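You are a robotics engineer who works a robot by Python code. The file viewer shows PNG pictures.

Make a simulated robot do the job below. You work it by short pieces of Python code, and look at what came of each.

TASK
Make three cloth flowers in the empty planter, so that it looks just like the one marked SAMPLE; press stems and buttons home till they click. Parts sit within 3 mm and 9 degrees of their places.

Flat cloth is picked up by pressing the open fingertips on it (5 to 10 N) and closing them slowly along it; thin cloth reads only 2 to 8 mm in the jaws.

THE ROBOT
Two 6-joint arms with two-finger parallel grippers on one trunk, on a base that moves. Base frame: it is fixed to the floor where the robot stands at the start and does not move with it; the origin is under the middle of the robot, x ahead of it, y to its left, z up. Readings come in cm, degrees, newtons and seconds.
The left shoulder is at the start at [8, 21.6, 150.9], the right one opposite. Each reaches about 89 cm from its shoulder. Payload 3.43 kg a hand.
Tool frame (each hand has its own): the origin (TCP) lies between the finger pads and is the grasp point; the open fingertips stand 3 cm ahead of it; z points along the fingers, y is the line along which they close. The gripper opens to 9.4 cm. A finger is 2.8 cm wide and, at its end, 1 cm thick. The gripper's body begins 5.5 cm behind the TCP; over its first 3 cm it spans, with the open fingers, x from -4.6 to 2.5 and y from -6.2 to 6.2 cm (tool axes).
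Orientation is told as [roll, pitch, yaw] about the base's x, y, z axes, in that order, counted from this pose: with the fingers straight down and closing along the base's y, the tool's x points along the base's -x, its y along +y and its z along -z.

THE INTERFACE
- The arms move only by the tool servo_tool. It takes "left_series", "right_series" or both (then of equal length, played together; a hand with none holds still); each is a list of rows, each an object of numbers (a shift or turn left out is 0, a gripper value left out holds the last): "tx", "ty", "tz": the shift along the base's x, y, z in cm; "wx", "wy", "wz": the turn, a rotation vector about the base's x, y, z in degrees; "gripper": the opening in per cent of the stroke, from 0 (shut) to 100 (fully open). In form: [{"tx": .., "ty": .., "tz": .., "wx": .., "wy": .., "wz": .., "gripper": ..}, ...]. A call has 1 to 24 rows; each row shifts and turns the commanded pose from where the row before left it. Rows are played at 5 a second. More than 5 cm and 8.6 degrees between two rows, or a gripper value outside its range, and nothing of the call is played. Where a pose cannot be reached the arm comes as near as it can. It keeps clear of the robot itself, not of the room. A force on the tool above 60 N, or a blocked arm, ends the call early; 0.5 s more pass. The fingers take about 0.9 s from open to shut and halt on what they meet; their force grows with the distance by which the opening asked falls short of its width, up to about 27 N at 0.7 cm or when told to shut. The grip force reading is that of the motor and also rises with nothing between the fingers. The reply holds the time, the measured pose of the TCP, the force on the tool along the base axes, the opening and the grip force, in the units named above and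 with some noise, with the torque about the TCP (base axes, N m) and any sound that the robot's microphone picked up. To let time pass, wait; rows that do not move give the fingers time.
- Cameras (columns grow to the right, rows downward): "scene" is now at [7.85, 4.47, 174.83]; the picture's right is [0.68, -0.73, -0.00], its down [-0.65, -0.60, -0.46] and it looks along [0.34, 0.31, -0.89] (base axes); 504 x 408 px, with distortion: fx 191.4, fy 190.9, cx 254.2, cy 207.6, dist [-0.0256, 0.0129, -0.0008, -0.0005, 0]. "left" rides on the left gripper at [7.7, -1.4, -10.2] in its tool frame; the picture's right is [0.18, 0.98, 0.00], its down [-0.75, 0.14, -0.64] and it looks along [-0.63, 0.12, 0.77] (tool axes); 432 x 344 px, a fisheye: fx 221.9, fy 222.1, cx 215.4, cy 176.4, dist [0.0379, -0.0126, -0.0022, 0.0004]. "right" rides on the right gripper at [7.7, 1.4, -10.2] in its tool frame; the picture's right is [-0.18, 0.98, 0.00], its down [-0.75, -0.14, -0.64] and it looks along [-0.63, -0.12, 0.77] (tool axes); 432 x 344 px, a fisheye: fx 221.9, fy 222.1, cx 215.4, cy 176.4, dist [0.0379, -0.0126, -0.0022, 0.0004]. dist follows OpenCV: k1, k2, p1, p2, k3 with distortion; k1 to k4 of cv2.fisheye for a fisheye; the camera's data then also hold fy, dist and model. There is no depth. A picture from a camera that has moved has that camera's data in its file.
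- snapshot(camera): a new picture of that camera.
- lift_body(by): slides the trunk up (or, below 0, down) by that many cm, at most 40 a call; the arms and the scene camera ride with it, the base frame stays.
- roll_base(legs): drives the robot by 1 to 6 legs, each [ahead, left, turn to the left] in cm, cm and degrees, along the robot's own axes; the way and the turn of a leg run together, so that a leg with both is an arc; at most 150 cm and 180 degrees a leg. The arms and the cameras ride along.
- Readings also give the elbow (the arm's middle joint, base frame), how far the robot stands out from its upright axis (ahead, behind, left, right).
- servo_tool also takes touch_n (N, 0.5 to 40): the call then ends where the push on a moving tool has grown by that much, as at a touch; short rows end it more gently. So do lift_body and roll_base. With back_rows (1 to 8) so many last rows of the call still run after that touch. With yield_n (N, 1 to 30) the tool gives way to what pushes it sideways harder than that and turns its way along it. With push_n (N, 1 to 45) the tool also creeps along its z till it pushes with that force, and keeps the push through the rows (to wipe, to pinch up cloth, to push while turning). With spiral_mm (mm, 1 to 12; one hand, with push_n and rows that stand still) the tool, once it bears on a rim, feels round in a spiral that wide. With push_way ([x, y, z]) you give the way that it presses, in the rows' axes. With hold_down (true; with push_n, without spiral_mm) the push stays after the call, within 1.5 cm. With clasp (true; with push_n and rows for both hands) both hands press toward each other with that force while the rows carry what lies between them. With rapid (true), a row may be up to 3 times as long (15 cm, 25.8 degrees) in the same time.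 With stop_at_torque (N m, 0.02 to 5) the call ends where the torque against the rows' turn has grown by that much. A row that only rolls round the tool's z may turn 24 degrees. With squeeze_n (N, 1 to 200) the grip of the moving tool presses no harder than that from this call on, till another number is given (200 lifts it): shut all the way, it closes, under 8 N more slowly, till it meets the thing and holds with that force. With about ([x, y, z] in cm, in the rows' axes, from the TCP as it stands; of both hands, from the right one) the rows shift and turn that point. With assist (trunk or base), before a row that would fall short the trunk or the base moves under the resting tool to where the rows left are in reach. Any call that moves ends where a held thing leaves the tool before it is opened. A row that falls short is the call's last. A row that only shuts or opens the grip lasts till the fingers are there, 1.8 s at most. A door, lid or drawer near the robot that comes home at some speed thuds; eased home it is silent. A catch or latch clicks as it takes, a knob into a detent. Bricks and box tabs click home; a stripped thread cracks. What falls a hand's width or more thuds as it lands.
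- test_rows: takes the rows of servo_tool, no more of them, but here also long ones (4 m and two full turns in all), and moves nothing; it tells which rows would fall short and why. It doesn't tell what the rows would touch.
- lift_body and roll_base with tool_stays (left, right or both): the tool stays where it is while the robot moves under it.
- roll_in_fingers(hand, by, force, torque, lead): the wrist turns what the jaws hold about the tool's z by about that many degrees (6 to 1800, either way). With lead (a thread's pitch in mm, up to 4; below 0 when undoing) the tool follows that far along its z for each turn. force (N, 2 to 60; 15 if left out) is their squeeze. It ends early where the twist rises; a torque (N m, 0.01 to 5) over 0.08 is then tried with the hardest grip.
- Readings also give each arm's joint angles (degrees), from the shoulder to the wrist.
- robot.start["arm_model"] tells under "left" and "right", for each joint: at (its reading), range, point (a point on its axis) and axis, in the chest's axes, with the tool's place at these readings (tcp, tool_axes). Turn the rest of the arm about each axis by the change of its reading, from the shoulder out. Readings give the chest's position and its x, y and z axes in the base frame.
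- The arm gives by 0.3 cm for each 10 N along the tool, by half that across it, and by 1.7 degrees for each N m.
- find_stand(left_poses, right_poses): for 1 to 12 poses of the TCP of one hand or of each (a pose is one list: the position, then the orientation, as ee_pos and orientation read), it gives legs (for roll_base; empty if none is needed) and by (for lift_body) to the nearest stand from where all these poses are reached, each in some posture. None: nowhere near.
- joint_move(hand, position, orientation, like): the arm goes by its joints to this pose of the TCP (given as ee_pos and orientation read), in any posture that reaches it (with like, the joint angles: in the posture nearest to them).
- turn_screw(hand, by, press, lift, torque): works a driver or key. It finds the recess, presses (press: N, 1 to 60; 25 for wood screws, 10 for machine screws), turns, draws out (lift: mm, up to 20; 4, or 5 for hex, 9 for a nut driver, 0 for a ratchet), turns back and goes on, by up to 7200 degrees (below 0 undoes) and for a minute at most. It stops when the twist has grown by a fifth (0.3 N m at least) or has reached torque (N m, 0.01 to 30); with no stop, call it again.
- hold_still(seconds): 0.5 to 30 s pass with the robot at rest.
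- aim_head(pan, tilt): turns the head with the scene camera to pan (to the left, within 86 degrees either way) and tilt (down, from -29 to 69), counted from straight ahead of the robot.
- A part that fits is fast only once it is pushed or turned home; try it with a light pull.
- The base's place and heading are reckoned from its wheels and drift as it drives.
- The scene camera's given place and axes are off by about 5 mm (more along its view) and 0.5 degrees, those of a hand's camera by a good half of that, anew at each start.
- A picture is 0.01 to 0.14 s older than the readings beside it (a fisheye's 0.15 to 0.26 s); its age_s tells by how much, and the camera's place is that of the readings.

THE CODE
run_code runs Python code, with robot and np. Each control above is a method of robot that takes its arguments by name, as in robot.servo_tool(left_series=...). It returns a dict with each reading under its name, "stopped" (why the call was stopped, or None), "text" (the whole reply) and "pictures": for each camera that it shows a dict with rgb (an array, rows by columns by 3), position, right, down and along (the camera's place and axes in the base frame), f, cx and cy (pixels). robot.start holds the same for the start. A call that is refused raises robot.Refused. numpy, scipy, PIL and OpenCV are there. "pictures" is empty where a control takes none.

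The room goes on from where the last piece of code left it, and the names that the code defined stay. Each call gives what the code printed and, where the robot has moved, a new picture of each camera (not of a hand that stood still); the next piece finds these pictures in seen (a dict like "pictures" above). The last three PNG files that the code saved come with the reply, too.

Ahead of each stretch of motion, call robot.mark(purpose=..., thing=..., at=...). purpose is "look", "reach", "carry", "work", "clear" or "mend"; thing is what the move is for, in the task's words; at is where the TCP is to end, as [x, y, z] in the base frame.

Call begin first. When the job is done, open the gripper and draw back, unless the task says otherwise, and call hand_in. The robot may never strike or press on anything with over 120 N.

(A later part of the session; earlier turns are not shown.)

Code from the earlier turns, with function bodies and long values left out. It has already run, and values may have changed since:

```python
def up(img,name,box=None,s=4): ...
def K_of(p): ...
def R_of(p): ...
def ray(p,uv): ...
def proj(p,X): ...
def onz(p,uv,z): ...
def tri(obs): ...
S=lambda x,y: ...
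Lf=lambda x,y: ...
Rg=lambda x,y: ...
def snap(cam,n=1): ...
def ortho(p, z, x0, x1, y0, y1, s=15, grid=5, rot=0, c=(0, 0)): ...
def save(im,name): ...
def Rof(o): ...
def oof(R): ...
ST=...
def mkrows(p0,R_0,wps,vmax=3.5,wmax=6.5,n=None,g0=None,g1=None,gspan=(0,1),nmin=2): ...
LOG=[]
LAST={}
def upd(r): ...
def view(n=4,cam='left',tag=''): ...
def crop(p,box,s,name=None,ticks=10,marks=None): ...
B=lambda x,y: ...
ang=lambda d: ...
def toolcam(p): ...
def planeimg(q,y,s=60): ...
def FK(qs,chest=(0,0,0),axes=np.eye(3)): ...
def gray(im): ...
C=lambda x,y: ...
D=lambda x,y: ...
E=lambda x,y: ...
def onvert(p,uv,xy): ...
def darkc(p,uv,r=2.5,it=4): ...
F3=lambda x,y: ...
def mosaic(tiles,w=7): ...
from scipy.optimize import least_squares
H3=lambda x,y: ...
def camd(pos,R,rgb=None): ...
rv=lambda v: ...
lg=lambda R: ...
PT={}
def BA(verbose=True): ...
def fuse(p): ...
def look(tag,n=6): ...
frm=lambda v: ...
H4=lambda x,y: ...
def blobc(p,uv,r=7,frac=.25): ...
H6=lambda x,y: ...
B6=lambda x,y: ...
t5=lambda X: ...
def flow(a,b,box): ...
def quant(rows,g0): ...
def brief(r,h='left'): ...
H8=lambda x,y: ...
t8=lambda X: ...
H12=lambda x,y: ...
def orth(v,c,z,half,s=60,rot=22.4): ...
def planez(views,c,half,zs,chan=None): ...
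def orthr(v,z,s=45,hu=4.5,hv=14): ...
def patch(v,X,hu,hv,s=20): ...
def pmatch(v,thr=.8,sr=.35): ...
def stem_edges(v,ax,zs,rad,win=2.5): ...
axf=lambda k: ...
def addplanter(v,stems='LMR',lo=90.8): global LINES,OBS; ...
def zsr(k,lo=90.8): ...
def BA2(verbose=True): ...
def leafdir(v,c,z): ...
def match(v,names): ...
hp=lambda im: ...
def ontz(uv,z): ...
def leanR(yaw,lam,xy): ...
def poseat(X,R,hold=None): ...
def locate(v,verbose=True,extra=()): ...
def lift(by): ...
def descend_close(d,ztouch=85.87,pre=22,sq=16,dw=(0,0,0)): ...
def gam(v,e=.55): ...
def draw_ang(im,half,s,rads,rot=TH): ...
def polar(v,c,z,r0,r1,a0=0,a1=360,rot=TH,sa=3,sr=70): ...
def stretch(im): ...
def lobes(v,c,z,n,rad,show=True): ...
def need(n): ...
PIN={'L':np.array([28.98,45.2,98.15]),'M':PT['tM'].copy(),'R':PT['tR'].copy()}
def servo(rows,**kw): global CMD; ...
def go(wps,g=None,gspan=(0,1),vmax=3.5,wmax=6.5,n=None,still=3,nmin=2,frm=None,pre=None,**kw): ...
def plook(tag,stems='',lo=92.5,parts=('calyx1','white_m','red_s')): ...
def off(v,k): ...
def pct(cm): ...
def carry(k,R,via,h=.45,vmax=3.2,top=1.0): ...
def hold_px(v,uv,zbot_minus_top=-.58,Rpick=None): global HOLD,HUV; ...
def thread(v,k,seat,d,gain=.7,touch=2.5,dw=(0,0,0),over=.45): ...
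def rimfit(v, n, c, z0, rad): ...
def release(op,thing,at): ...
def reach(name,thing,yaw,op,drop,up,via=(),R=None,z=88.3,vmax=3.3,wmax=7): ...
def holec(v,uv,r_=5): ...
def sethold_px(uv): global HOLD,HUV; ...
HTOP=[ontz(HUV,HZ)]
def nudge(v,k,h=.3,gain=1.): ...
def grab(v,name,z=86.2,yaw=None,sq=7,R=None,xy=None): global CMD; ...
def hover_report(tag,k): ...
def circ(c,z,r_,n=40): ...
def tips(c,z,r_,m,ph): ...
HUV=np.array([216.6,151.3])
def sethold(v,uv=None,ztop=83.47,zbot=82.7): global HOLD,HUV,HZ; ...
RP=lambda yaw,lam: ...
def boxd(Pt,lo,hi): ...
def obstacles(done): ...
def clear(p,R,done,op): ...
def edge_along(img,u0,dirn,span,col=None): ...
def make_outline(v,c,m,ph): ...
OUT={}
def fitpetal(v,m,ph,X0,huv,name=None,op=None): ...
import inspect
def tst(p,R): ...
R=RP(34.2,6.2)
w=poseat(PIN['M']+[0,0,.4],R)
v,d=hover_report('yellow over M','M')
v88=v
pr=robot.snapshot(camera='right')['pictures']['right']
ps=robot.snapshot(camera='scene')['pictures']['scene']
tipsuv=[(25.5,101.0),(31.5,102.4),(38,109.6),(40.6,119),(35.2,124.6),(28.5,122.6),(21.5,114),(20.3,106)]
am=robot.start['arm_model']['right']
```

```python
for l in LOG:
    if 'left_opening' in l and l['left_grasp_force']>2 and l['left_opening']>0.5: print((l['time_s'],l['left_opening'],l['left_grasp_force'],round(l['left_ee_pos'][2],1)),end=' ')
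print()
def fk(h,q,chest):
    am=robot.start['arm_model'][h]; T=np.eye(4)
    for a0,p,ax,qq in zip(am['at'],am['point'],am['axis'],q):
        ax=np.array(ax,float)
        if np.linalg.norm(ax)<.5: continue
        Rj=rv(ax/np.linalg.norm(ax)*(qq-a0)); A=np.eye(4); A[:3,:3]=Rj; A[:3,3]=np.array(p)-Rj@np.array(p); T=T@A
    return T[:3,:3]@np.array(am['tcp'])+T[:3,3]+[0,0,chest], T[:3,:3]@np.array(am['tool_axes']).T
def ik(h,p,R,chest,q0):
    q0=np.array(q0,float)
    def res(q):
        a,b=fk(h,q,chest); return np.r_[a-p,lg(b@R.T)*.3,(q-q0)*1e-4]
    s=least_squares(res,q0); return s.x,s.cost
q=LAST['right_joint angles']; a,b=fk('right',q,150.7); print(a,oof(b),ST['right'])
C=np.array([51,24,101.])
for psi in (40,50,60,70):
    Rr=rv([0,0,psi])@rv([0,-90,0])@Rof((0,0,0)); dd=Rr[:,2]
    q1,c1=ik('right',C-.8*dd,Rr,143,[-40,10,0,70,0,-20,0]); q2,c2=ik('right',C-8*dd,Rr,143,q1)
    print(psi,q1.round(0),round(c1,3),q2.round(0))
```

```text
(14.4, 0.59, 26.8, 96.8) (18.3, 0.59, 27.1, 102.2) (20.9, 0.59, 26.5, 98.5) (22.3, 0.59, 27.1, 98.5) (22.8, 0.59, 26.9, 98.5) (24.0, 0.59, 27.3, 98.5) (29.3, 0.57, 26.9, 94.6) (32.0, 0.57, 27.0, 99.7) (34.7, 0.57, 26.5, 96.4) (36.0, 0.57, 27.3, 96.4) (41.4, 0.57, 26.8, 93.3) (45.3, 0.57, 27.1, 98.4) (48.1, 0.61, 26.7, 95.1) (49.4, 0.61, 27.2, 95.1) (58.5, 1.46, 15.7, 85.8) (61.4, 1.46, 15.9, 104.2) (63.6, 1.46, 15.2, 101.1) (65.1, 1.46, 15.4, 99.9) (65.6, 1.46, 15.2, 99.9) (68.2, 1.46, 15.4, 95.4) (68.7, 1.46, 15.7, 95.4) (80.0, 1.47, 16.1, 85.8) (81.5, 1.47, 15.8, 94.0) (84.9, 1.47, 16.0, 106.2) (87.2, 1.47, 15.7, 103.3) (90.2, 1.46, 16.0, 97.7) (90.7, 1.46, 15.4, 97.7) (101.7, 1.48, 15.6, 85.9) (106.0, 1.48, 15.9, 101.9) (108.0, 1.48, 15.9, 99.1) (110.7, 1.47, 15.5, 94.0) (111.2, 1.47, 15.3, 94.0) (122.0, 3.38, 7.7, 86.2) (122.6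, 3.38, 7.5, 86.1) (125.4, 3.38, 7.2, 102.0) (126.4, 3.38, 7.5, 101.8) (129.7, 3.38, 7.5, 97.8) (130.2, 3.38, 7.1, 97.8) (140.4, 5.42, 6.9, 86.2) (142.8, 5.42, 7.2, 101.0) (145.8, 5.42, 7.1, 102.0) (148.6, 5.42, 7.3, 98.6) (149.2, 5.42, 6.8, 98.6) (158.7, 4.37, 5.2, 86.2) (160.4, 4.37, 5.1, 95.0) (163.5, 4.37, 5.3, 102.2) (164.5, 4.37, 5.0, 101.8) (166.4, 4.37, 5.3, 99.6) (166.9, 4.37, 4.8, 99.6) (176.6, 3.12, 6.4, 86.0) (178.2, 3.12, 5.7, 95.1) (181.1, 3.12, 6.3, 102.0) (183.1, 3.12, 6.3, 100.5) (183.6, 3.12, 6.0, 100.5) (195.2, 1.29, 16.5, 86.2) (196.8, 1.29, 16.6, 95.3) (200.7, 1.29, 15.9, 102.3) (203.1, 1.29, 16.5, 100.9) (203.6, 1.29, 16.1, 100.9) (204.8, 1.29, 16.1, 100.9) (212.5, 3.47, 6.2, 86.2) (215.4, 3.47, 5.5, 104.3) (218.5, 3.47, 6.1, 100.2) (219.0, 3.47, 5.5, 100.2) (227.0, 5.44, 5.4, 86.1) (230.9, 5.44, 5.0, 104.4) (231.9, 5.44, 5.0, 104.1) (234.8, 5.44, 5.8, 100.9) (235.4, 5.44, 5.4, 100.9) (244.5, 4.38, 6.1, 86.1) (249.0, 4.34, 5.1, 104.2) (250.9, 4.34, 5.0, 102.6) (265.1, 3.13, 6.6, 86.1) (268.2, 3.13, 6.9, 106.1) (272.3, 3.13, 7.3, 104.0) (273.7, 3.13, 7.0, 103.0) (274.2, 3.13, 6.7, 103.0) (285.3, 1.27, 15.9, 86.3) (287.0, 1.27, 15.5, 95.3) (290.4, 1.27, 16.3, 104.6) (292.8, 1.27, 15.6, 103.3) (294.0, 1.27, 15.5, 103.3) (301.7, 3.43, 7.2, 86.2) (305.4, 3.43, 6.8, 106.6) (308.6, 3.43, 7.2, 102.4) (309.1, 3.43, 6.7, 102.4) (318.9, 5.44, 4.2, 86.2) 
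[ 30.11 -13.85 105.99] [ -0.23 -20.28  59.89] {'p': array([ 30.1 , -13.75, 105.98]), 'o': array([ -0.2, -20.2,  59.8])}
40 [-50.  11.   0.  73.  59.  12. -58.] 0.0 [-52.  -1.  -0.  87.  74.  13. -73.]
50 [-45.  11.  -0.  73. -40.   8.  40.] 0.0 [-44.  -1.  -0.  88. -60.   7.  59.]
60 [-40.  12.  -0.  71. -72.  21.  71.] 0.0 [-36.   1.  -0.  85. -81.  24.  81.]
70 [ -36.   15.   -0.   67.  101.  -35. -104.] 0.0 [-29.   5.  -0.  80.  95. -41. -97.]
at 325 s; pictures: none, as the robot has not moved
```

```python
_brief=brief
def brief(r,h='left'):
    _brief(r,h)
    if r.get('stopped') and 'left the tool' in r['stopped']: raise RuntimeError('part lost')
P_=np.array([onz(v88['c'],u,82.75) for u in tipsuv]); c_=P_.mean(0); ang=np.arctan2(*(P_-c_)[:,[1,0]].T)
ph=(np.degrees(np.angle(np.exp(8j*ang).mean()))/8)%45; print('phase',ph)
yaw=-18+((ph-4.5+22.5)%45-22.5); print('pick yaw',yaw)
PT['ydown']=np.array([64.8,14.42,83.95]); CMD=v88['tp'][:2].copy()
R=RP(yaw,4); tgt=PT['ydown']*[1,1,0]+[0,0,88.6+11]; tgt[:2]-=(R@np.array([0,0,2.7]))[:2]
robot.mark(purpose='mend',thing='big yellow petal',at=[float(tgt[0]),float(tgt[1]),88.6])
r=go([(np.array([43,34,106.6]),(0,-5.5,22),3),(tgt,oof(R))],g=pct(2.8),gspan=(.3,.7),frm=(np.r_[CMD,ST['left']['p'][2]],ST['left']['o']),vmax=3.3,still=0)
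r=lift(-11); r=upd(robot.hold_still(seconds=.5))
v=look('over upturned yellow'); match(v,['orange']); locate(v); v89=v
crop(v,(165,75,275,175),9,'a.png',marks=list(proj(v['c'],[PT['ydown']])))
```

```text
phase 1.4557472483204978
pick yaw -21.0442527516795
t 328.8 p [64.53, 14.63, 99.46] o [-0.1, -3.9, -21.1] F [-0.2, 0.6, 0.1] open 2.8 gf 0.0 chest 150.7 stop  []
t 330.7 p [64.66, 14.66, 88.72] o [-0.1, -3.9, -21.1] F [-0.9, -0.9, 0.4] open 2.8 gf 0.0 chest 139.73 stop  []
over upturned yellow tool [64.73 14.67 88.66] [ -0.08  -3.85 -21.04]

  loc over upturned yellow [64.73 14.67 88.66] [ -0.08  -3.85 -21.04] n 0 0 cost 2.3
at 331 s; pictures: scene, right, left, a.png
```

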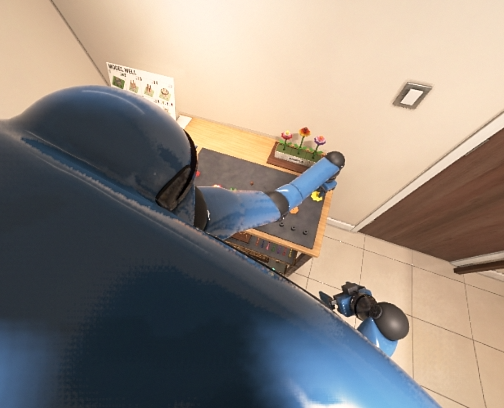

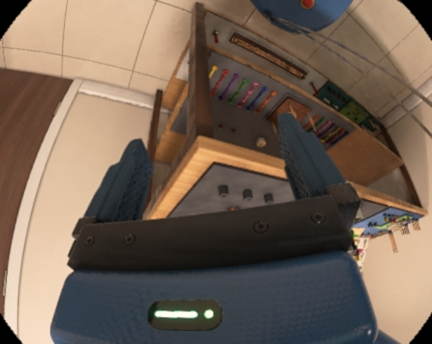

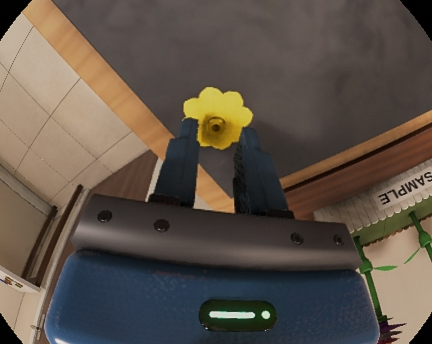

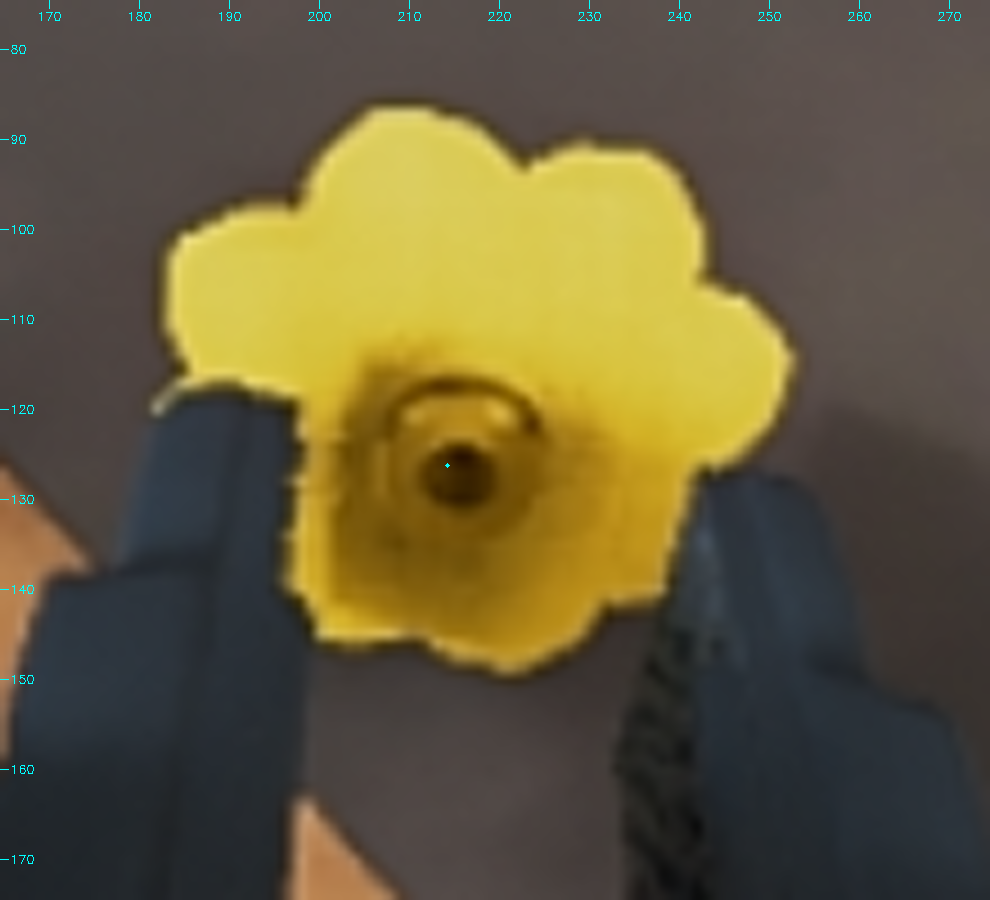

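```python
def fitp(v,m,X0,R0,hole=None,skip=None,name=None,box=(160,70,280,190),free=(0,1,2,3,4,5),spans=(4,3,2,1.6),pz=.3):
    """X0: hub top centre, R0: petal axes; hole=(uv,z in petal frame)"""
    img=v['rgb'].astype(np.float32); x=np.zeros(6); M=OUT[m]; fr=np.zeros(6); fr[list(free)]=1
    f=lambda x,Pp:X0+x[:3]+(rv(x[3:])@R0@np.array(Pp,float).T).T
    for span in spans:
        W=f(x,M); uv=proj(v['c'],W); t=np.roll(uv,-1,0)-np.roll(uv,1,0); n=np.c_[t[:,1],-t[:,0]]; n/=np.linalg.norm(n,axis=1)[:,None]
        keep=[]; E=[]
        for i in range(len(M)):
            if i%12==6 or (skip and skip(uv[i],W[i])): continue
            e,g=edge_along(img,uv[i],n[i],span)
            if g>12: keep.append(i); E.append(e)
        E=np.array(E)
        def res(x):
            r=[((proj(v['c'],f(x,M[keep]))-E)*n[keep]).sum(1)/.3,[x[2]/pz],x*(1-fr)*1e3]
            if hole: r.append((proj(v['c'],f(x,[[0,0,hole[1]]]))[0]-hole[0])/.15)
            return np.concatenate(r)
        s=least_squares(res,x,loss='soft_l1'); x=s.x
    X=X0+x[:3]; Rp=rv(x[3:])@R0
    print('  hub top',X,'normal',Rp[:,2].round(3),'phase',round(np.degrees(np.arctan2(Rp[1,0],Rp[0,0]))%(360/m),1),'n',len(keep),'cost',round(s.cost,1))
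    if name: crop(gam(v,.8),box,8,name,marks=list(proj(v['c'],f(x,M)))+list(proj(v['c'],f(x,[[0,0,hole[1] if hole else 0]]))))
    return X,Rp
FL=rv([180,0,0])
hu=holec(v89,(215.5,127.3),5.5); print(hu,onz(v89['c'],hu,83.95))
sk=lambda u,W:(u[0]<200 and u[1]>114) or (u[0]>236 and u[1]>124)
X0=onz(v89['c'],hu,83.95)-[0,0,.77]
Xy,Ry=fitp(v89,8,X0,rv([0,0,1.5])@FL,hole=(hu,-.77),skip=sk,name='a.png',box=(165,75,275,175))
Xy2,Ry2=fitp(v89,8,X0,rv([0,0,1.5])@FL,hole=(hu,-.77),skip=sk,free=(0,1,2,5))
```

```text
[215.72 127.19] [64.9  14.52 83.95]
  hub top [64.92 14.52 83.32] normal [-0.  0. -1.] phase 0.9 n 59 cost 18.6
  hub top [64.92 14.51 83.31] normal [-0.  0. -1.] phase 1.0 n 59 cost 19.2
at 331 s; pictures: a.png
```

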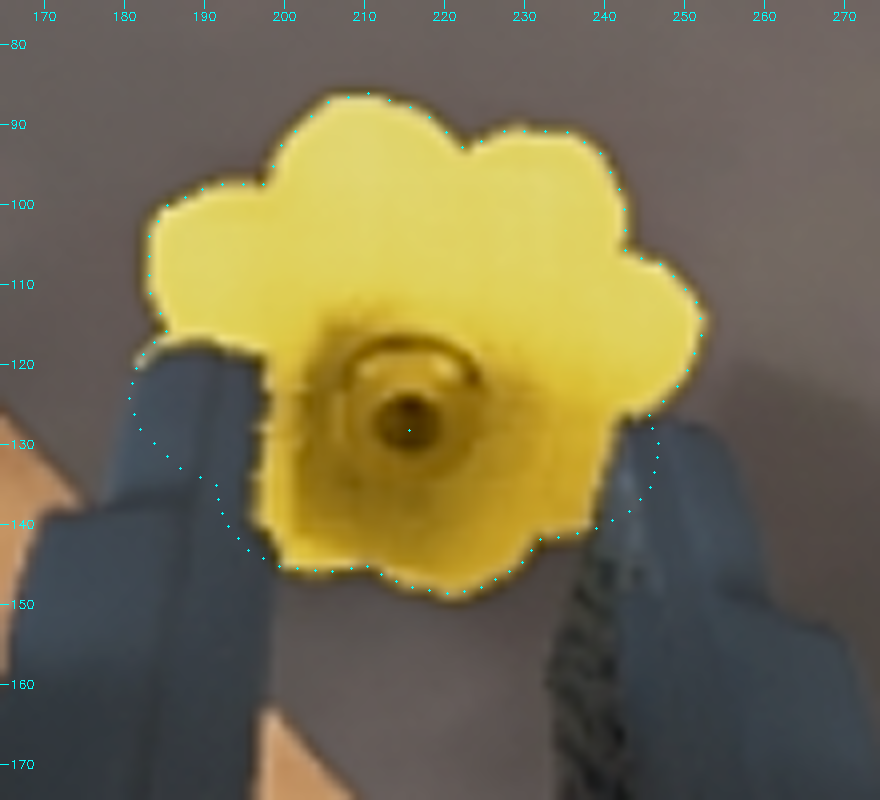

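```python
v=v89; tgt=np.r_[Xy[:2],87.4]; tgt[:2]-=(v['tR']@np.array([0,0,2.9]))[:2]; d=tgt-v['tp']; print(d)
robot.mark(purpose='mend',thing='big yellow petal',at=[float(tgt[0]),float(tgt[1]),86.7])
r=servo([dict(tx=d[0]/2,ty=d[1]/2,tz=d[2]/2,gripper=pct(2.3)),dict(tx=d[0]/2,ty=d[1]/2,tz=d[2]/2,gripper=pct(1.95))]+[dict(tz=-.15)]*7,touch_n=2)
v=look('at hub'); locate(v); v90=v
sk=lambda u,W:(u[0]<210 and u[1]>114) or (u[0]>228 and u[1]>120)
Xy,Ry=fitp(v,8,Xy,Ry,skip=sk,name='a.png',box=(165,85,275,185),free=(0,1,2,5))
print(v['tR'].T@(Xy-v['tp']))
```

```text
[ 0.   -0.08 -1.26]
t 333.6 p [64.56, 14.56, 86.62] o [-0.3, -4.1, -21.0] F [0.0, 0.0, 1.1] open 1.92 gf 0.2 chest 139.72 stop stopped in row 9 (left hand): the force on the tool changed by as much as was asked; the c []
at hub tool [64.61 14.53 86.59] [ -0.27  -4.13 -20.98]
  loc at hub [64.61 14.53 86.58] [ -0.27  -4.13 -20.98] n 0 0 cost 1.4
  hub top [64.82 14.46 83.33] normal [-0.  0. -1.] phase 1.0 n 34 cost 7.5
[0.02 0.02 3.26]
at 334 s; pictures: scene, left, a.png
```

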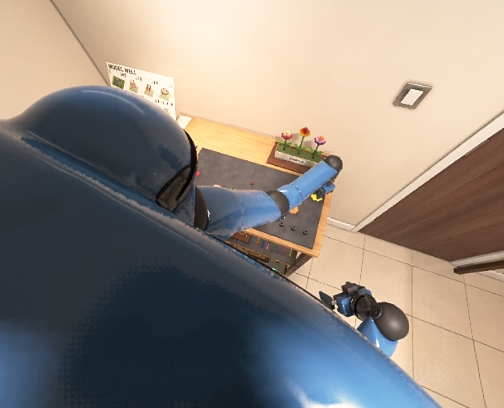

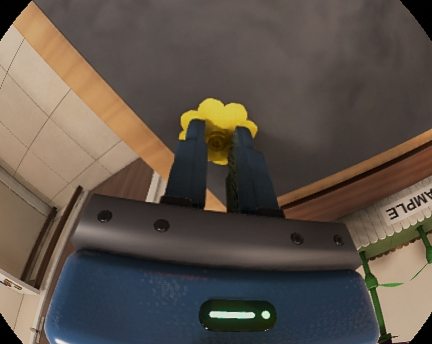

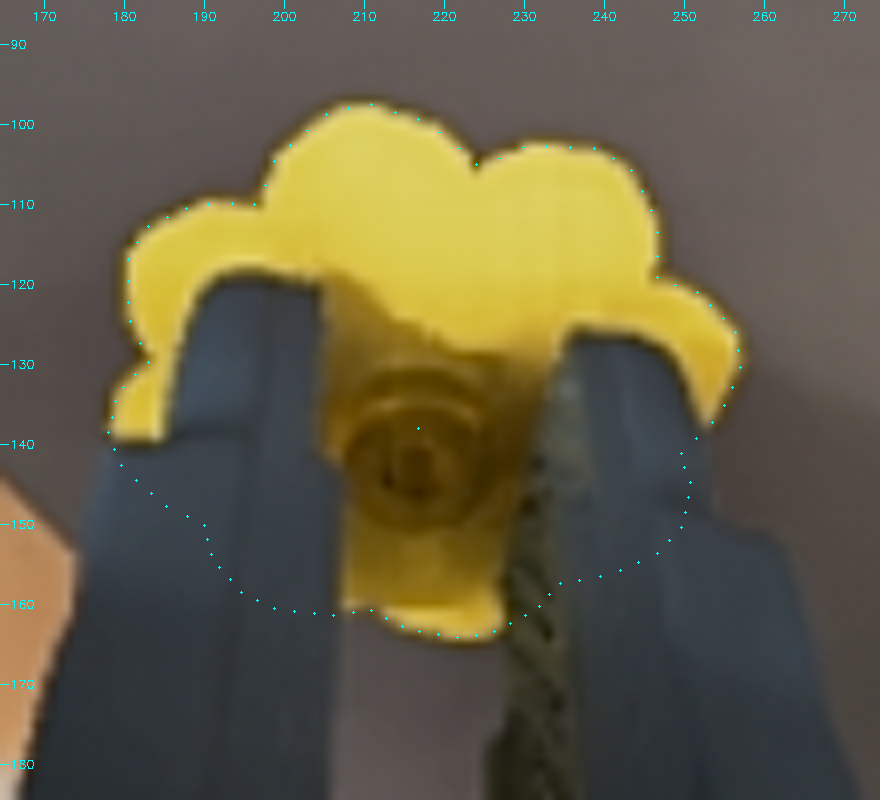

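```python
r=servo([dict(gripper=0)]+[dict(tx=0)]*2,squeeze_n=20)
assert 1.3<r['left_opening']<1.6 and r['left_grasp_force']>12
r=servo([dict(tz=.4),dict(tz=.6),dict(tz=.5)]+[dict(tx=0)]*3)
v=look('hub held'); locate(v); v91=v
X0=v['tp']+v['tR']@(v90['tR'].T@(Xy-v90['tp']))
Xy,Ry=fitp(v,8,X0,Ry,skip=sk,name='a.png',box=(165,85,275,185),pz=.1)
print(v['tR'].T@(Xy-v['tp']))
```

```text
t 334.8 p [64.52, 14.51, 86.64] o [-0.3, -4.1, -21.0] F [-1.1, 0.0, 0.4] open 1.38 gf 16.0 chest 139.72 stop  []
t 336.1 p [64.5, 14.5, 88.13] o [-0.3, -4.1, -21.0] F [-0.1, -0.8, -0.3] open 1.38 gf 15.9 chest 139.72 stop  []
hub held tool [64.62 14.51 88.15] [ -0.26  -4.07 -20.97]
  loc hub held [64.62 14.51 88.14] [ -0.27  -4.06 -20.97] n 0 0 cost 2.8
  hub top [64.85 14.42 84.75] normal [-0.   -0.01 -1.  ] phase 0.9 n 35 cost 8.7
[-0.    0.01  3.4 ]
at 336 s; pictures: scene, left, a.png
```

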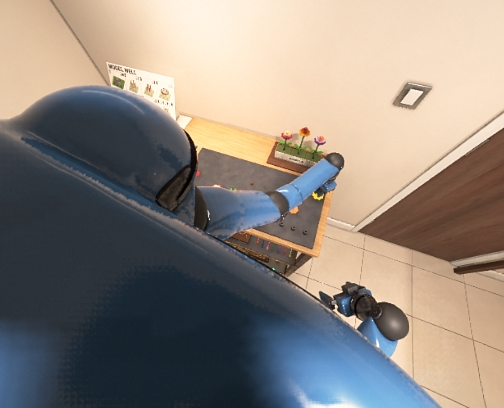

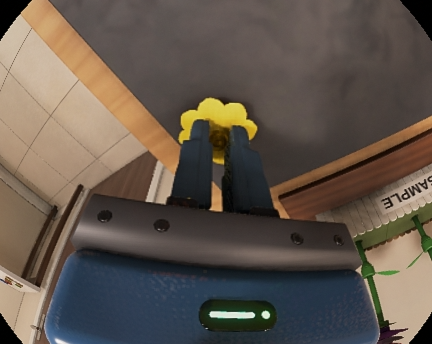

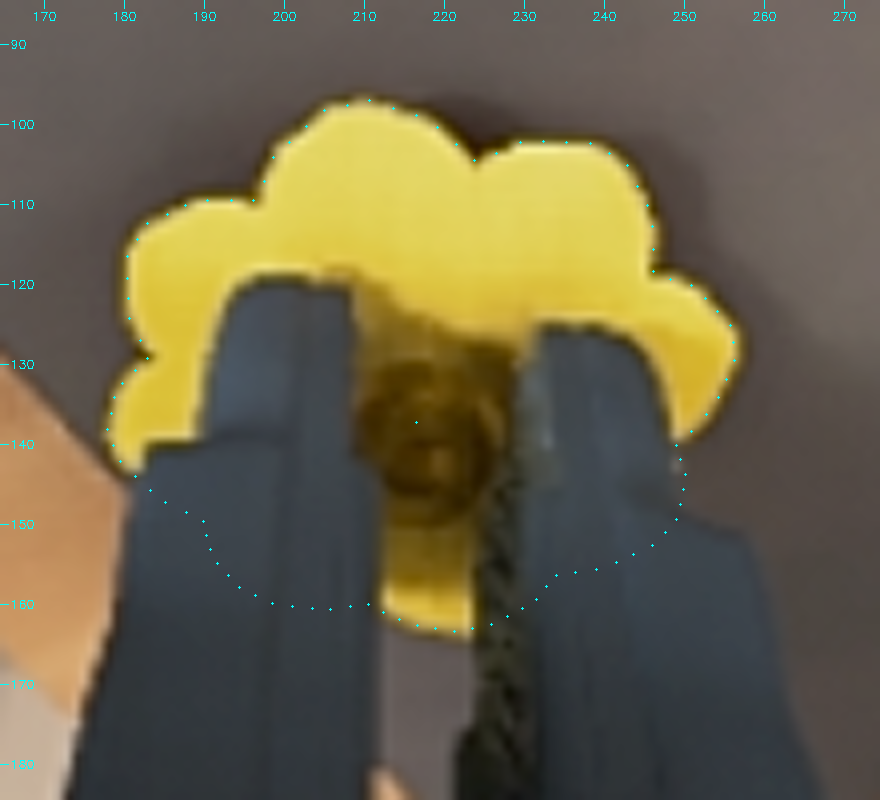

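```python
psi=72.; RR=rv([0,0,psi])@rv([0,-90,0])@Rof((0,0,0)); dR=RR[:,2]; C=np.array([51,24,100.])
hy=v91['tR'].T@(Xy-v91['tp']); Rpy=v91['tR'].T@Ry   # petal in left tool
RL=RP(-17.4,4.06); pL=C+[0,0,.49]-RL@hy; print(pL,RR.round(2),{k:PT[k] for k in('Ah','Bh','Ch')})
def rowsR(wps,g0=None,g1=None,frm=None,**kw):
    p0,R0=(ST['right']['p'],Rof(ST['right']['o'])) if frm is None else frm
    rows=mkrows(p0,R0,wps,g0=g0,g1=g1,**kw); return quant(rows,g0) if g1 is not None else rows
print(ST['right'], oof(RR), np.abs(Rof(oof(RR))-RR).max())
rr=rowsR([(C-7.5*dR,oof(RR))],g0=100,g1=pct(7.2),gspan=(.3,.8),vmax=3.0,wmax=6)
rl=mkrows(v91['tp'],v91['tR'],[(pL,oof(RL))],vmax=2.6)
print(len(rr),len(rl)); n=len(rr)+3
rr+= [dict(tx=0.)]*(n-len(rr)); rl+=[dict(tx=0.)]*(n-len(rl))
print(robot.test_rows(left_series=rl,right_series=rr)['text'])
adv=[dict(tx=float(dR[0]*6.7),ty=float(dR[1]*6.7))]
print(robot.test_rows(left_series=rl+[dict(tx=0.)],right_series=rr+adv)['text'])
for sgn in (1,-1):
    roll=[dict(wx=float(dR[0]*90*sgn),wy=float(dR[1]*90*sgn))]*2
    print(sgn,robot.test_rows(left_series=rl+[dict(tx=0.),dict(tz=6.),dict(tx=0.),dict(tx=0.),dict(tz=-8.)],right_series=rr+adv+[dict(tx=0.)]+roll+[dict(tx=0.)])['text'])
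q=np.array(LAST['right_joint angles']); p=ST['right']['p'].copy(); Rc=Rof(ST['right']['o'])
for x in rr[:-3]:
    p=p+[x['tx'],x['ty'],x['tz']]; Rc=rv([x['wx'],x['wy'],x['wz']])@Rc; q,c=ik('right',p,Rc,139.72,q); print(q.round(0),(p+Rc@[7.7,1.4,-10.2]).round(0))
```

```text
[ 50.76  24.06 103.88] [[-0.   -0.95  0.31]
 [-0.    0.31  0.95]
 [-1.    0.   -0.  ]] {'Ah': array([40.87, 17.68, 84.64]), 'Bh': array([42.97, 12.58, 84.68]), 'Ch': array([45.07,  7.49, 84.62])}
solution.py:74: UserWarning: Gimbal lock detected. Setting third angle to zero since it is not possible to uniquely determine all angles.
{'p': array([ 30.16, -13.81,  94.93]), 'o': array([ -0.2, -20.3,  59.9])} [ 72. -90.   0.] 3.3306690738754696e-16
15 11
left hand would fall short: row 8, 9, 10, 11 (row 8: joint 5 at its end (1 is at the shoulder); short by 1.8 cm and 0.0 degrees; the last pose is in reach with the trunk moved by 10.0 cm; with assist the robot looks for a place from which the rows are in reach)
left hand would fall short: row 8, 9, 10, 11, 12, 13, 14, 15, 16, 17, 18, 19 (row 8: joint 5 at its end (1 is at the shoulder); short by 1.8 cm and 0.0 degrees; the last pose is in reach with the trunk moved by 10.0 cm; with assist the robot looks for a place from which the rows are in reach)
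1 left hand would fall short: row 8, 9, 10, 11, 12, 13, 14, 15, 16, 17, 18, 19, 20, 21, 22, 23 (row 8: joint 5 at its end (1 is at the shoulder); short by 1.8 cm and 0.0 degrees; the last pose is in reach with the trunk moved by 5.0 cm; with assist the robot looks for a place from which the rows are in reach)
-1 left hand would fall short: row 8, 9, 10, 11, 12, 13, 14, 15, 16, 17, 18, 19, 20, 21, 22, 23 (row 8: joint 5 at its end (1 is at the shoulder); short by 1.8 cm and 0.0 degrees; the last pose is in reach with the trunk moved by 5.0 cm; with assist the robot looks for a place from which the rows are in reach)
right hand would fall short: row 21, 22, 23 (row 21: joint 6 at its end (1 is at the shoulder); short by 0.2 cm and 11.0 degrees; the last pose is in reach with the trunk moved by 5.0 cm; with assist the robot looks for a place from which the rows are in reach)
[ -6. -25.  -0. 137.  18. -99. -49.] [ 24. -22. 102.]
[ -7. -24.  -0. 136.  21. -96. -48.] [ 25. -21. 101.]
[ -9. -22.  -0. 134.  25. -92. -47.] [ 26. -19. 100.]
[-11. -21.  -0. 132.  29. -88. -47.] [ 28. -17. 100.]
[-12. -19.  -0. 129.  32. -83. -47.] [ 29. -15.  99.]
[-14. -17.  -0. 126.  36. -78. -47.] [ 31. -13.  98.]
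[-16. -15.  -0. 123.  40. -73. -48.] [ 32. -11.  97.]
[-18. -13.  -0. 119.  44. -67. -51.] [34. -8. 97.]
[-20. -11.  -0. 115.  49. -62. -54.] [35. -6. 96.]
[-22.  -8.  -0. 110.  55. -57. -58.] [37. -4. 95.]
[-23.  -5.  -0. 104.  61. -52. -63.] [39. -1. 94.]
[-25.  -2.  -0.  98.  69. -48. -70.] [40.  2. 94.]
[-27.   1.  -0.  92.  79. -45. -79.] [42.  4. 93.]
[-28.   5.  -0.  86.  87. -44. -87.] [44.  7. 93.]
[-29.   6.  -0.  83.  91. -43. -91.] [44.  8. 92.]
at 336 s; pictures: scene
```

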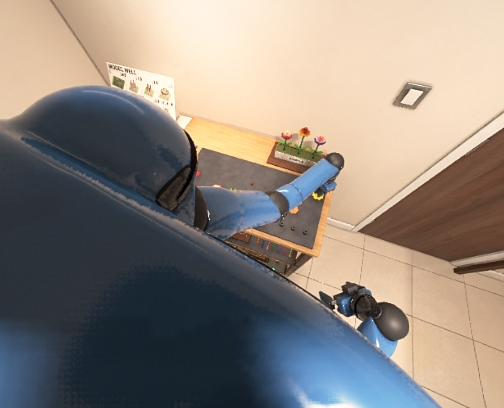

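```python
ql=np.array(LAST['left_joint angles']); print(ql)
for Cxy in ((51,24),(53,22),(55,22)):
  for Zr in (98,99,100):
    Cc=np.r_[Cxy,Zr]; out=[]
    for up in (0,5.5):
        q,c=ik('left',Cc+[0,0,.49+up]-RL@hy,RL,150.8,ql); out.append(q[[1,3,4,5,6]].round(0))
    q,c=ik('right',Cc-.8*dR,RR,150.8,[-29,6,0,83,91,-43,-91])
    print(Cc,out,q.round(0),round(c,3))
```

```text
[ -6.6  35.1   0.   54.8   1.3 -86.  -14.4]
[51 24 98] [array([  10.,   98.,    2., -105.,  -21.]), array([  13.,  105.,    2., -114.,  -21.])] [ -35.   34.    0.   12.  132.  -53. -147.] 0.084
[51 24 99] [array([  11.,   99.,    2., -106.,  -21.]), array([  13.,  106.,    2., -116.,  -21.])] [ -35.   31.   -0.   21.  129.  -51. -143.] 0.0
[ 51  24 100] [array([  11.,  101.,    2., -108.,  -21.]), array([  14.,  107.,    2., -117.,  -21.])] [ -35.   26.   -0.   31.  125.  -48. -136.] 0.0
[53 22 98] [array([  13.,   94.,    1., -103.,  -18.]), array([  16.,  101.,    1., -113.,  -18.])] [ -31.   35.    0.   12.  128.  -54. -145.] 0.225
[53 22 99] [array([  14.,   95.,    1., -105.,  -18.]), array([  16.,  102.,    1., -114.,  -18.])] [ -31.   35.   -0.   12.  128.  -56. -144.] 0.01
[ 53  22 100] [array([  14.,   97.,    1., -107.,  -18.]), array([  17.,  103.,    1., -116.,  -18.])] [ -31.   29.    0.   27.  123.  -51. -136.] 0.0
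[55 22 98] [array([  17.,   89.,    1., -102.,  -18.]), array([  19.,   97.,    1., -111.,  -18.])] [ -31.   36.   -0.   12.  126.  -52. -143.] 1.075
[55 22 99] [array([  17.,   91.,    1., -104.,  -18.]), array([  19.,   98.,    1., -113.,  -18.])] [ -30.   36.    0.   12.  126.  -54. -143.] 0.443
[ 55  22 100] [array([  17.,   92.,    1., -106.,  -18.]), array([  20.,   99.,    1., -115.,  -18.])] [ -30.   37.    0.   12.  126.  -55. -142.] 0.09
at 336 s; pictures: none, as the robot has not moved
```

```python
import warnings; warnings.filterwarnings('ignore')
def conf(C,psi,tau,sig):
    Z=rv([0,0,psi]); T=Z@rv([0,sig,0])@rv([-tau,0,0])@Z.T      # sig: right hand points down, tau: left leans forward
    RR=T@Z@rv([0,-90,0])@Rof((0,0,0)); RL=T@RP(psi-89.4,4.06); return T,RR,RL
for chest in (139.72,150.8):
  for Cc in ([50,24,99.5],):
    for psi in (62,72):
      for tau,sig in ((12,0),(12,12),(25,0),(25,12),(32,0)):
        T,RRc,RLc=conf(np.array(Cc),psi,tau,sig); out=[]
        for up in (0,5.5):
            q,c=ik('left',Cc+T[:,2]*(.49+up)-RLc@hy,RLc,chest,ql); out.append(q[[3,4,5,6]].round(0))
        q,c=ik('right',Cc-.8*RRc[:,2],RRc,chest,[-29,6,0,83,91,-43,-91])
        print(chest,psi,tau,sig,'Lz',RLc[:,2].round(2),out,q[[0,1,3,4,5,6]].round(0),round(c,2))
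```

```text
139.72 62 12 0 Lz [ 0.24 -0.13 -0.96] [array([ 121.,   11., -118.,  -30.]), array([ 127.,   12., -128.,  -28.])] [ -40.   10.   77.   97.  -22. -109.] 0.0
139.72 62 12 12 Lz [ 0.15 -0.31 -0.94] [array([ 114.,   23., -122.,  -27.]), array([ 118.,   26., -131.,  -24.])] [-40.  10.  85.  52. -28. -65.] 0.0
139.72 62 25 0 Lz [ 0.43 -0.23 -0.87] [array([ 126.,   20., -106.,  -32.]), array([ 134.,   22., -116.,  -30.])] [ -40.   10.   77.   97.  -22. -122.] 0.0
139.72 62 25 12 Lz [ 0.34 -0.39 -0.86] [array([ 120.,   31., -111.,  -28.]), array([ 126.,   35., -120.,  -25.])] [-40.  10.  85.  52. -28. -78.] 0.0
139.72 62 32 0 Lz [ 0.52 -0.28 -0.81] [array([127.,  25., -98., -35.]), array([ 136.,   28., -109.,  -33.])] [ -40.   10.   77.   97.  -22. -129.] 0.0
139.72 72 12 0 Lz [ 0.26 -0.08 -0.96] [array([ 122.,    8., -117.,  -20.]), array([ 128.,    9., -127.,  -19.])] [ -36.   14.   72.   95.  -37. -109.] 0.0
139.72 72 12 12 Lz [ 0.2  -0.27 -0.94] [array([ 117.,   21., -120.,  -17.]), array([ 122.,   24., -129.,  -15.])] [-36.  13.  81.  65. -39. -80.] 0.0
139.72 72 25 0 Lz [ 0.46 -0.15 -0.87] [array([ 128.,   14., -103.,  -22.]), array([ 136.,   16., -114.,  -21.])] [ -36.   14.   72.   95.  -37. -122.] 0.0
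139.72 72 25 12 Lz [ 0.41 -0.32 -0.86] [array([ 123.,   27., -107.,  -19.]), array([ 130.,   30., -117.,  -17.])] [-36.  13.  81.  65. -39. -93.] 0.0
139.72 72 32 0 Lz [ 0.56 -0.18 -0.81] [array([130.,  18., -94., -24.]), array([ 139.,   20., -105.,  -23.])] [ -36.   14.   72.   95.  -37. -129.] 0.0
150.8 62 12 0 Lz [ 0.24 -0.13 -0.96] [array([108.,  10., -98., -34.]), array([ 117.,   10., -108.,  -33.])] [ -40.   19.   42.  140.  -35. -157.] 0.0
150.8 62 12 12 Lz [ 0.15 -0.31 -0.94] [array([ 102.,   20., -104.,  -34.]), array([ 109.,   22., -114.,  -33.])] [ -40.   15.   58.  100.  -22. -118.] 0.0
150.8 62 25 0 Lz [ 0.43 -0.23 -0.87] [array([112.,  19., -86., -39.]), array([122.,  20., -96., -39.])] [ -40.   19.   42.  140.  -35. -170.] 0.0
150.8 62 25 12 Lz [ 0.34 -0.39 -0.86] [array([106.,  29., -94., -38.]), array([ 114.,   30., -103.,  -37.])] [ -40.   15.   58.  100.  -22. -131.] 0.0
150.8 62 32 0 Lz [ 0.52 -0.28 -0.81] [array([112.,  25., -79., -44.]), array([122.,  27., -89., -43.])] [ -40.   19.   42.  140.  -35. -177.] 0.0
150.8 72 12 0 Lz [ 0.26 -0.08 -0.96] [array([109.,   7., -97., -23.]), array([ 118.,    7., -107.,  -22.])] [ -36.   25.   33.  126.  -47. -149.] 0.0
150.8 72 12 12 Lz [ 0.2  -0.27 -0.94] [array([ 104.,   19., -101.,  -24.]), array([ 112.,   20., -111.,  -23.])] [ -36.   19.   53.   96.  -35. -118.] 0.0
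150.8 72 25 0 Lz [ 0.46 -0.15 -0.87] [array([114.,  14., -83., -27.]), array([124.,  15., -92., -27.])] [ -36.   25.   33.  126.  -47. -161.] 0.0
150.8 72 25 12 Lz [ 0.41 -0.32 -0.86] [array([109.,  26., -89., -28.]), array([118.,  27., -98., -28.])] [ -36.   19.   53.   96.  -35. -131.] 0.0
150.8 72 32 0 Lz [ 0.56 -0.18 -0.81] [array([115.,  19., -74., -31.]), array([125.,  20., -83., -31.])] [ -36.   25.   33.  126.  -47. -168.] 0.0
at 336 s; pictures: none, as the robot has not moved
```

```python
C=np.array([50.5,24,99.5]); T,RR,RL=conf(C,72,16,10); dR=RR[:,2]; nT=T[:,2]
pL=C+nT*.49-RL@hy; print(pL,clear(pL,RL,'LR',1.4),clear(C+nT*1.5,RL,'LR',7))
robot.mark(purpose='mend',thing='big yellow petal',at=[float(a) for a in pL])
CMD=v91['tp'][:2].copy()
r=lift(11.1)
rr=rowsR([(C-7.5*dR,oof(RR))],g0=100,g1=pct(7.2),gspan=(.3,.8),vmax=3.0,wmax=6)
rl=mkrows(np.r_[CMD,ST['left']['p'][2]],Rof(ST['left']['o']),[(pL,oof(RL))],vmax=2.2,wmax=4)
n=max(len(rr),len(rl))+3; print(len(rr),len(rl))
rr+= [dict(tx=0.)]*(n-len(rr)); rl+=[dict(tx=0.)]*(n-len(rl))
f3=lambda d,w=(0,0,0):dict(tx=float(d[0]),ty=float(d[1]),tz=float(d[2]),wx=float(w[0]),wy=float(w[1]),wz=float(w[2]))
Z0=dict(tx=0.)
t=robot.test_rows(left_series=rl+[Z0,f3(nT*5.5),Z0,Z0,f3(-nT*7.9)],right_series=rr+[f3(dR*6.7),Z0,f3((0,0,0),dR*90),f3((0,0,0),dR*90),Z0])['text']; print(t)
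assert t.startswith('every') or 'every' in t[:40]
r=upd(robot.servo_tool(left_series=rl,right_series=rr)); brief(r); brief(r,'right')
v=look('handover pre'); locate(v); v92=v
print(lg(Rof(ST['right']['o'])@RR.T),ST['right']['p']-(C-7.5*dR))
```

```text
[ 49.45  25.   103.11] {'fing': 11.6, 'rail': 11.7, 'blue': 12.6, 'cam': 6.2} {'fing': 11.7, 'rail': 11.0, 'blue': 11.4, 'cam': 4.9}
t 338.0 p [64.6, 14.61, 99.07] o [-0.3, -4.1, -21.0] F [0.4, 0.1, 0.6] open 1.38 gf 16.4 chest 150.83 stop  []
15 11
every row is in reach
t 341.7 p [49.5, 25.08, 103.27] o [-10.4, -19.5, -13.9] F [-0.5, -0.5, 0.2] open 1.37 gf 15.8 chest 150.83 stop  []
t 341.7 p [48.33, 16.94, 100.79] o [-57.5, -71.1, 131.0] F [-0.1, -0.2, 1.0] open 7.21 gf 0.0 chest 150.83 stop  []
handover pre tool [ 49.58  25.01 103.23] [-10.42 -19.53 -13.87]
  loc handover pre [ 49.58  25.01 103.23] [-10.42 -19.53 -13.86] n 0 0 cost 2.4
[-0.05 -0.09  0.1 ] [ 0.11 -0.04 -0.01]
at 342 s; pictures: scene, right, left
```

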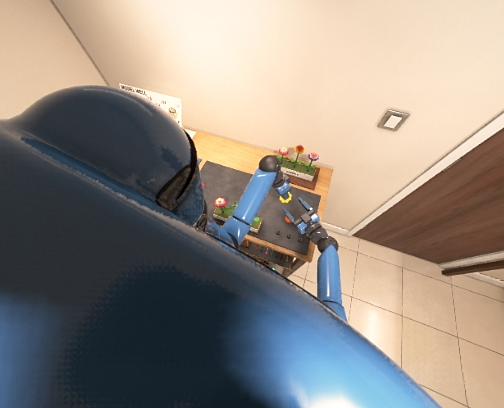

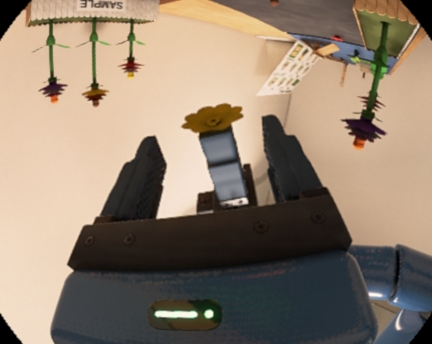

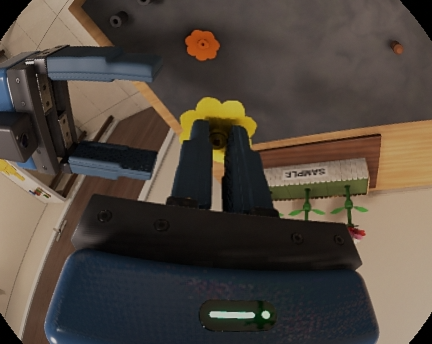

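```python
v=v92
sk2=lambda u,W:(u[0]<210 and u[1]>114) or (u[0]>228 and u[1]>120)
Xy,Ry=fitp(v,8,v['tp']+v['tR']@hy,v['tR']@Rpy,skip=sk2,pz=.1)
pr=view(6,'right','right pre'); print(pr.keys())
Rr=Rof(ST['right']['o']); tr=ST['right']['p']
Cr=Xy+Ry[:,2]*.49; print('rim centre in right tool',Rr.T@(Cr-tr),'normal',Rr.T@Ry[:,2],'lobe dir',np.degrees(np.arctan2(*(Rr.T@Ry[:,0])[[1,2]]))%45)
cor=[tr+Rr@np.array([x,y,z]) for x in(-1.4,1.4) for y in(-3.6,3.6) for z in(3,1,-1,-3)]
crop(gam(v,.7),(60,35,270,195),5,'a.png',marks=list(proj(v['c'],cor)))
W=Xy+(Ry@OUT[8].T).T
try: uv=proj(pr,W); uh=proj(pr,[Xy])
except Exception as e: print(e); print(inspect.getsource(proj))
crop(gam(pr,.7),(165,85,265,150),10,'b.png',marks=list(uv)+list(uh))
```

```text
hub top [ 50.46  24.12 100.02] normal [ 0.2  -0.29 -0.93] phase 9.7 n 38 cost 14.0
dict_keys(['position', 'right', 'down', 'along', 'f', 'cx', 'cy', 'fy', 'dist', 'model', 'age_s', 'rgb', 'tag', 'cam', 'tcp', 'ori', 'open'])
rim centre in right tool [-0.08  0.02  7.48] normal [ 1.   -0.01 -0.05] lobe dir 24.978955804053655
at 342 s; pictures: a.png, b.png
```

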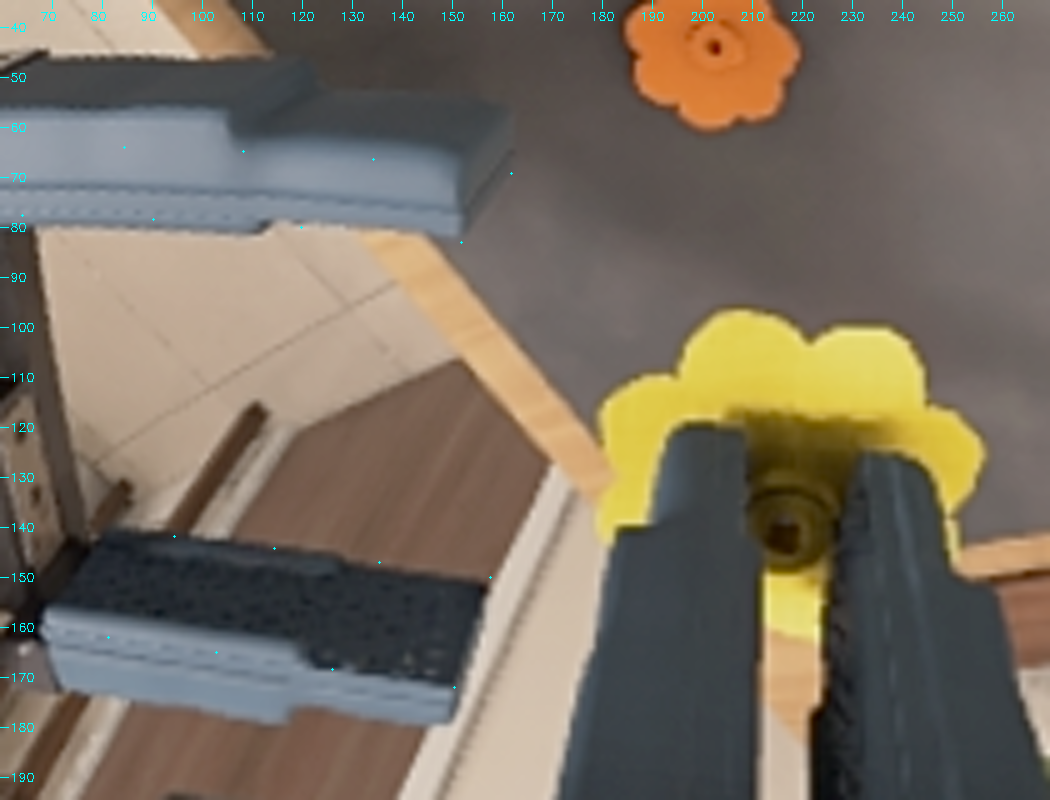

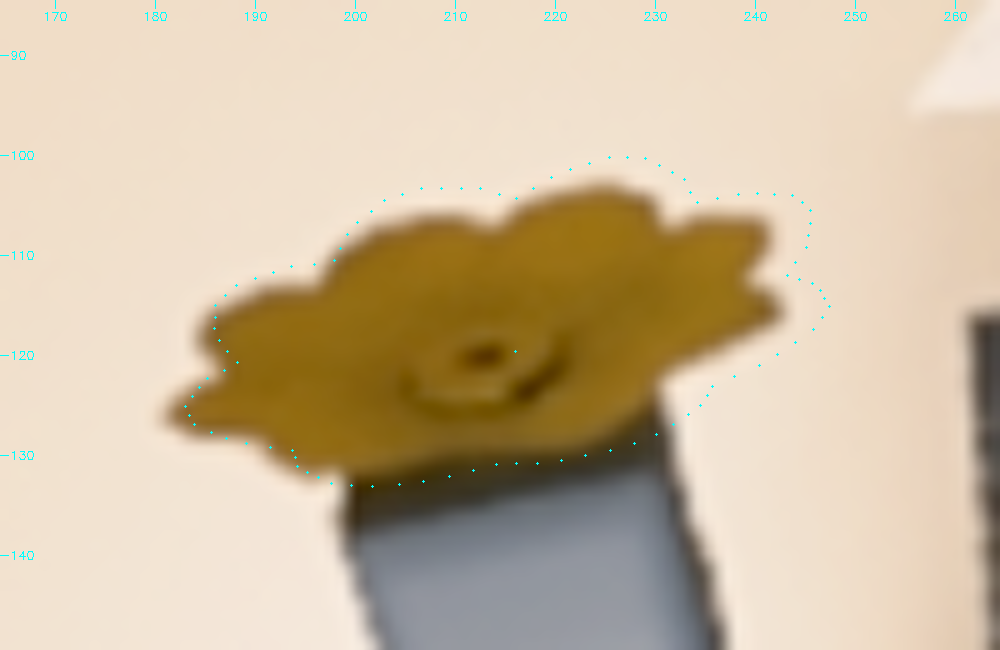

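```python
def servoR(rows,**kw):
    r=upd(robot.servo_tool(right_series=[{k:float(v) for k,v in x.items()} for x in rows],**kw)); brief(r,'right'); return r
mv=Rr@np.array([-.05,-.08,6.65]); tgtR=tr+mv
robot.mark(purpose='mend',thing='big yellow petal',at=[float(a) for a in tgtR])
wts=np.array([.6,1,1.2,1.2,1.2,1,.7,.4]); wts/=wts.sum()
rows=[f3(mv*w) for w in wts]; rows[-2]['gripper']=pct(6.3)
r=servoR(rows+[Z0]*3)
v=look('handover in'); locate(v); v93=v
pr=view(6,'right','right in'); Rr=Rof(ST['right']['o']); tr=ST['right']['p']; op=LAST['right_opening']
Xy=v['tp']+v['tR']@hy; Ry=v['tR']@Rpy; Cr=Xy+Ry[:,2]*.49; print('rim centre in right tool',Rr.T@(Cr-tr),LAST['left_force'])
cor=[tr+Rr@np.array([x,y,z]) for x in(-1.4,1.4) for y in(-op/2,op/2) for z in(3,1,-1,-3)]
crop(gam(v,.7),(130,55,280,195),6,'a.png',marks=list(proj(v['c'],cor)))
W=Xy+(Ry@OUT[8].T).T
crop(gam(pr,.7),(140,100,290,200),7,'b.png',marks=list(proj(pr,W))+list(proj(pr,cor)))
```

```text
t 344.0 p [50.28, 23.16, 99.51] o [-57.5, -71.1, 131.1] F [-0.4, 0.3, 0.6] open 6.28 gf 0.1 chest 150.83 stop  []
handover in tool [ 49.59  25.01 103.22] [-10.43 -19.53 -13.87]
  loc handover in [ 49.59  25.01 103.22] [-10.42 -19.53 -13.86] n 0 0 cost 2.3
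rim centre in right tool [-0.23 -0.14  0.91] [-0.2, -0.3, -0.7]
at 344 s; pictures: scene, right, a.png, b.png
```

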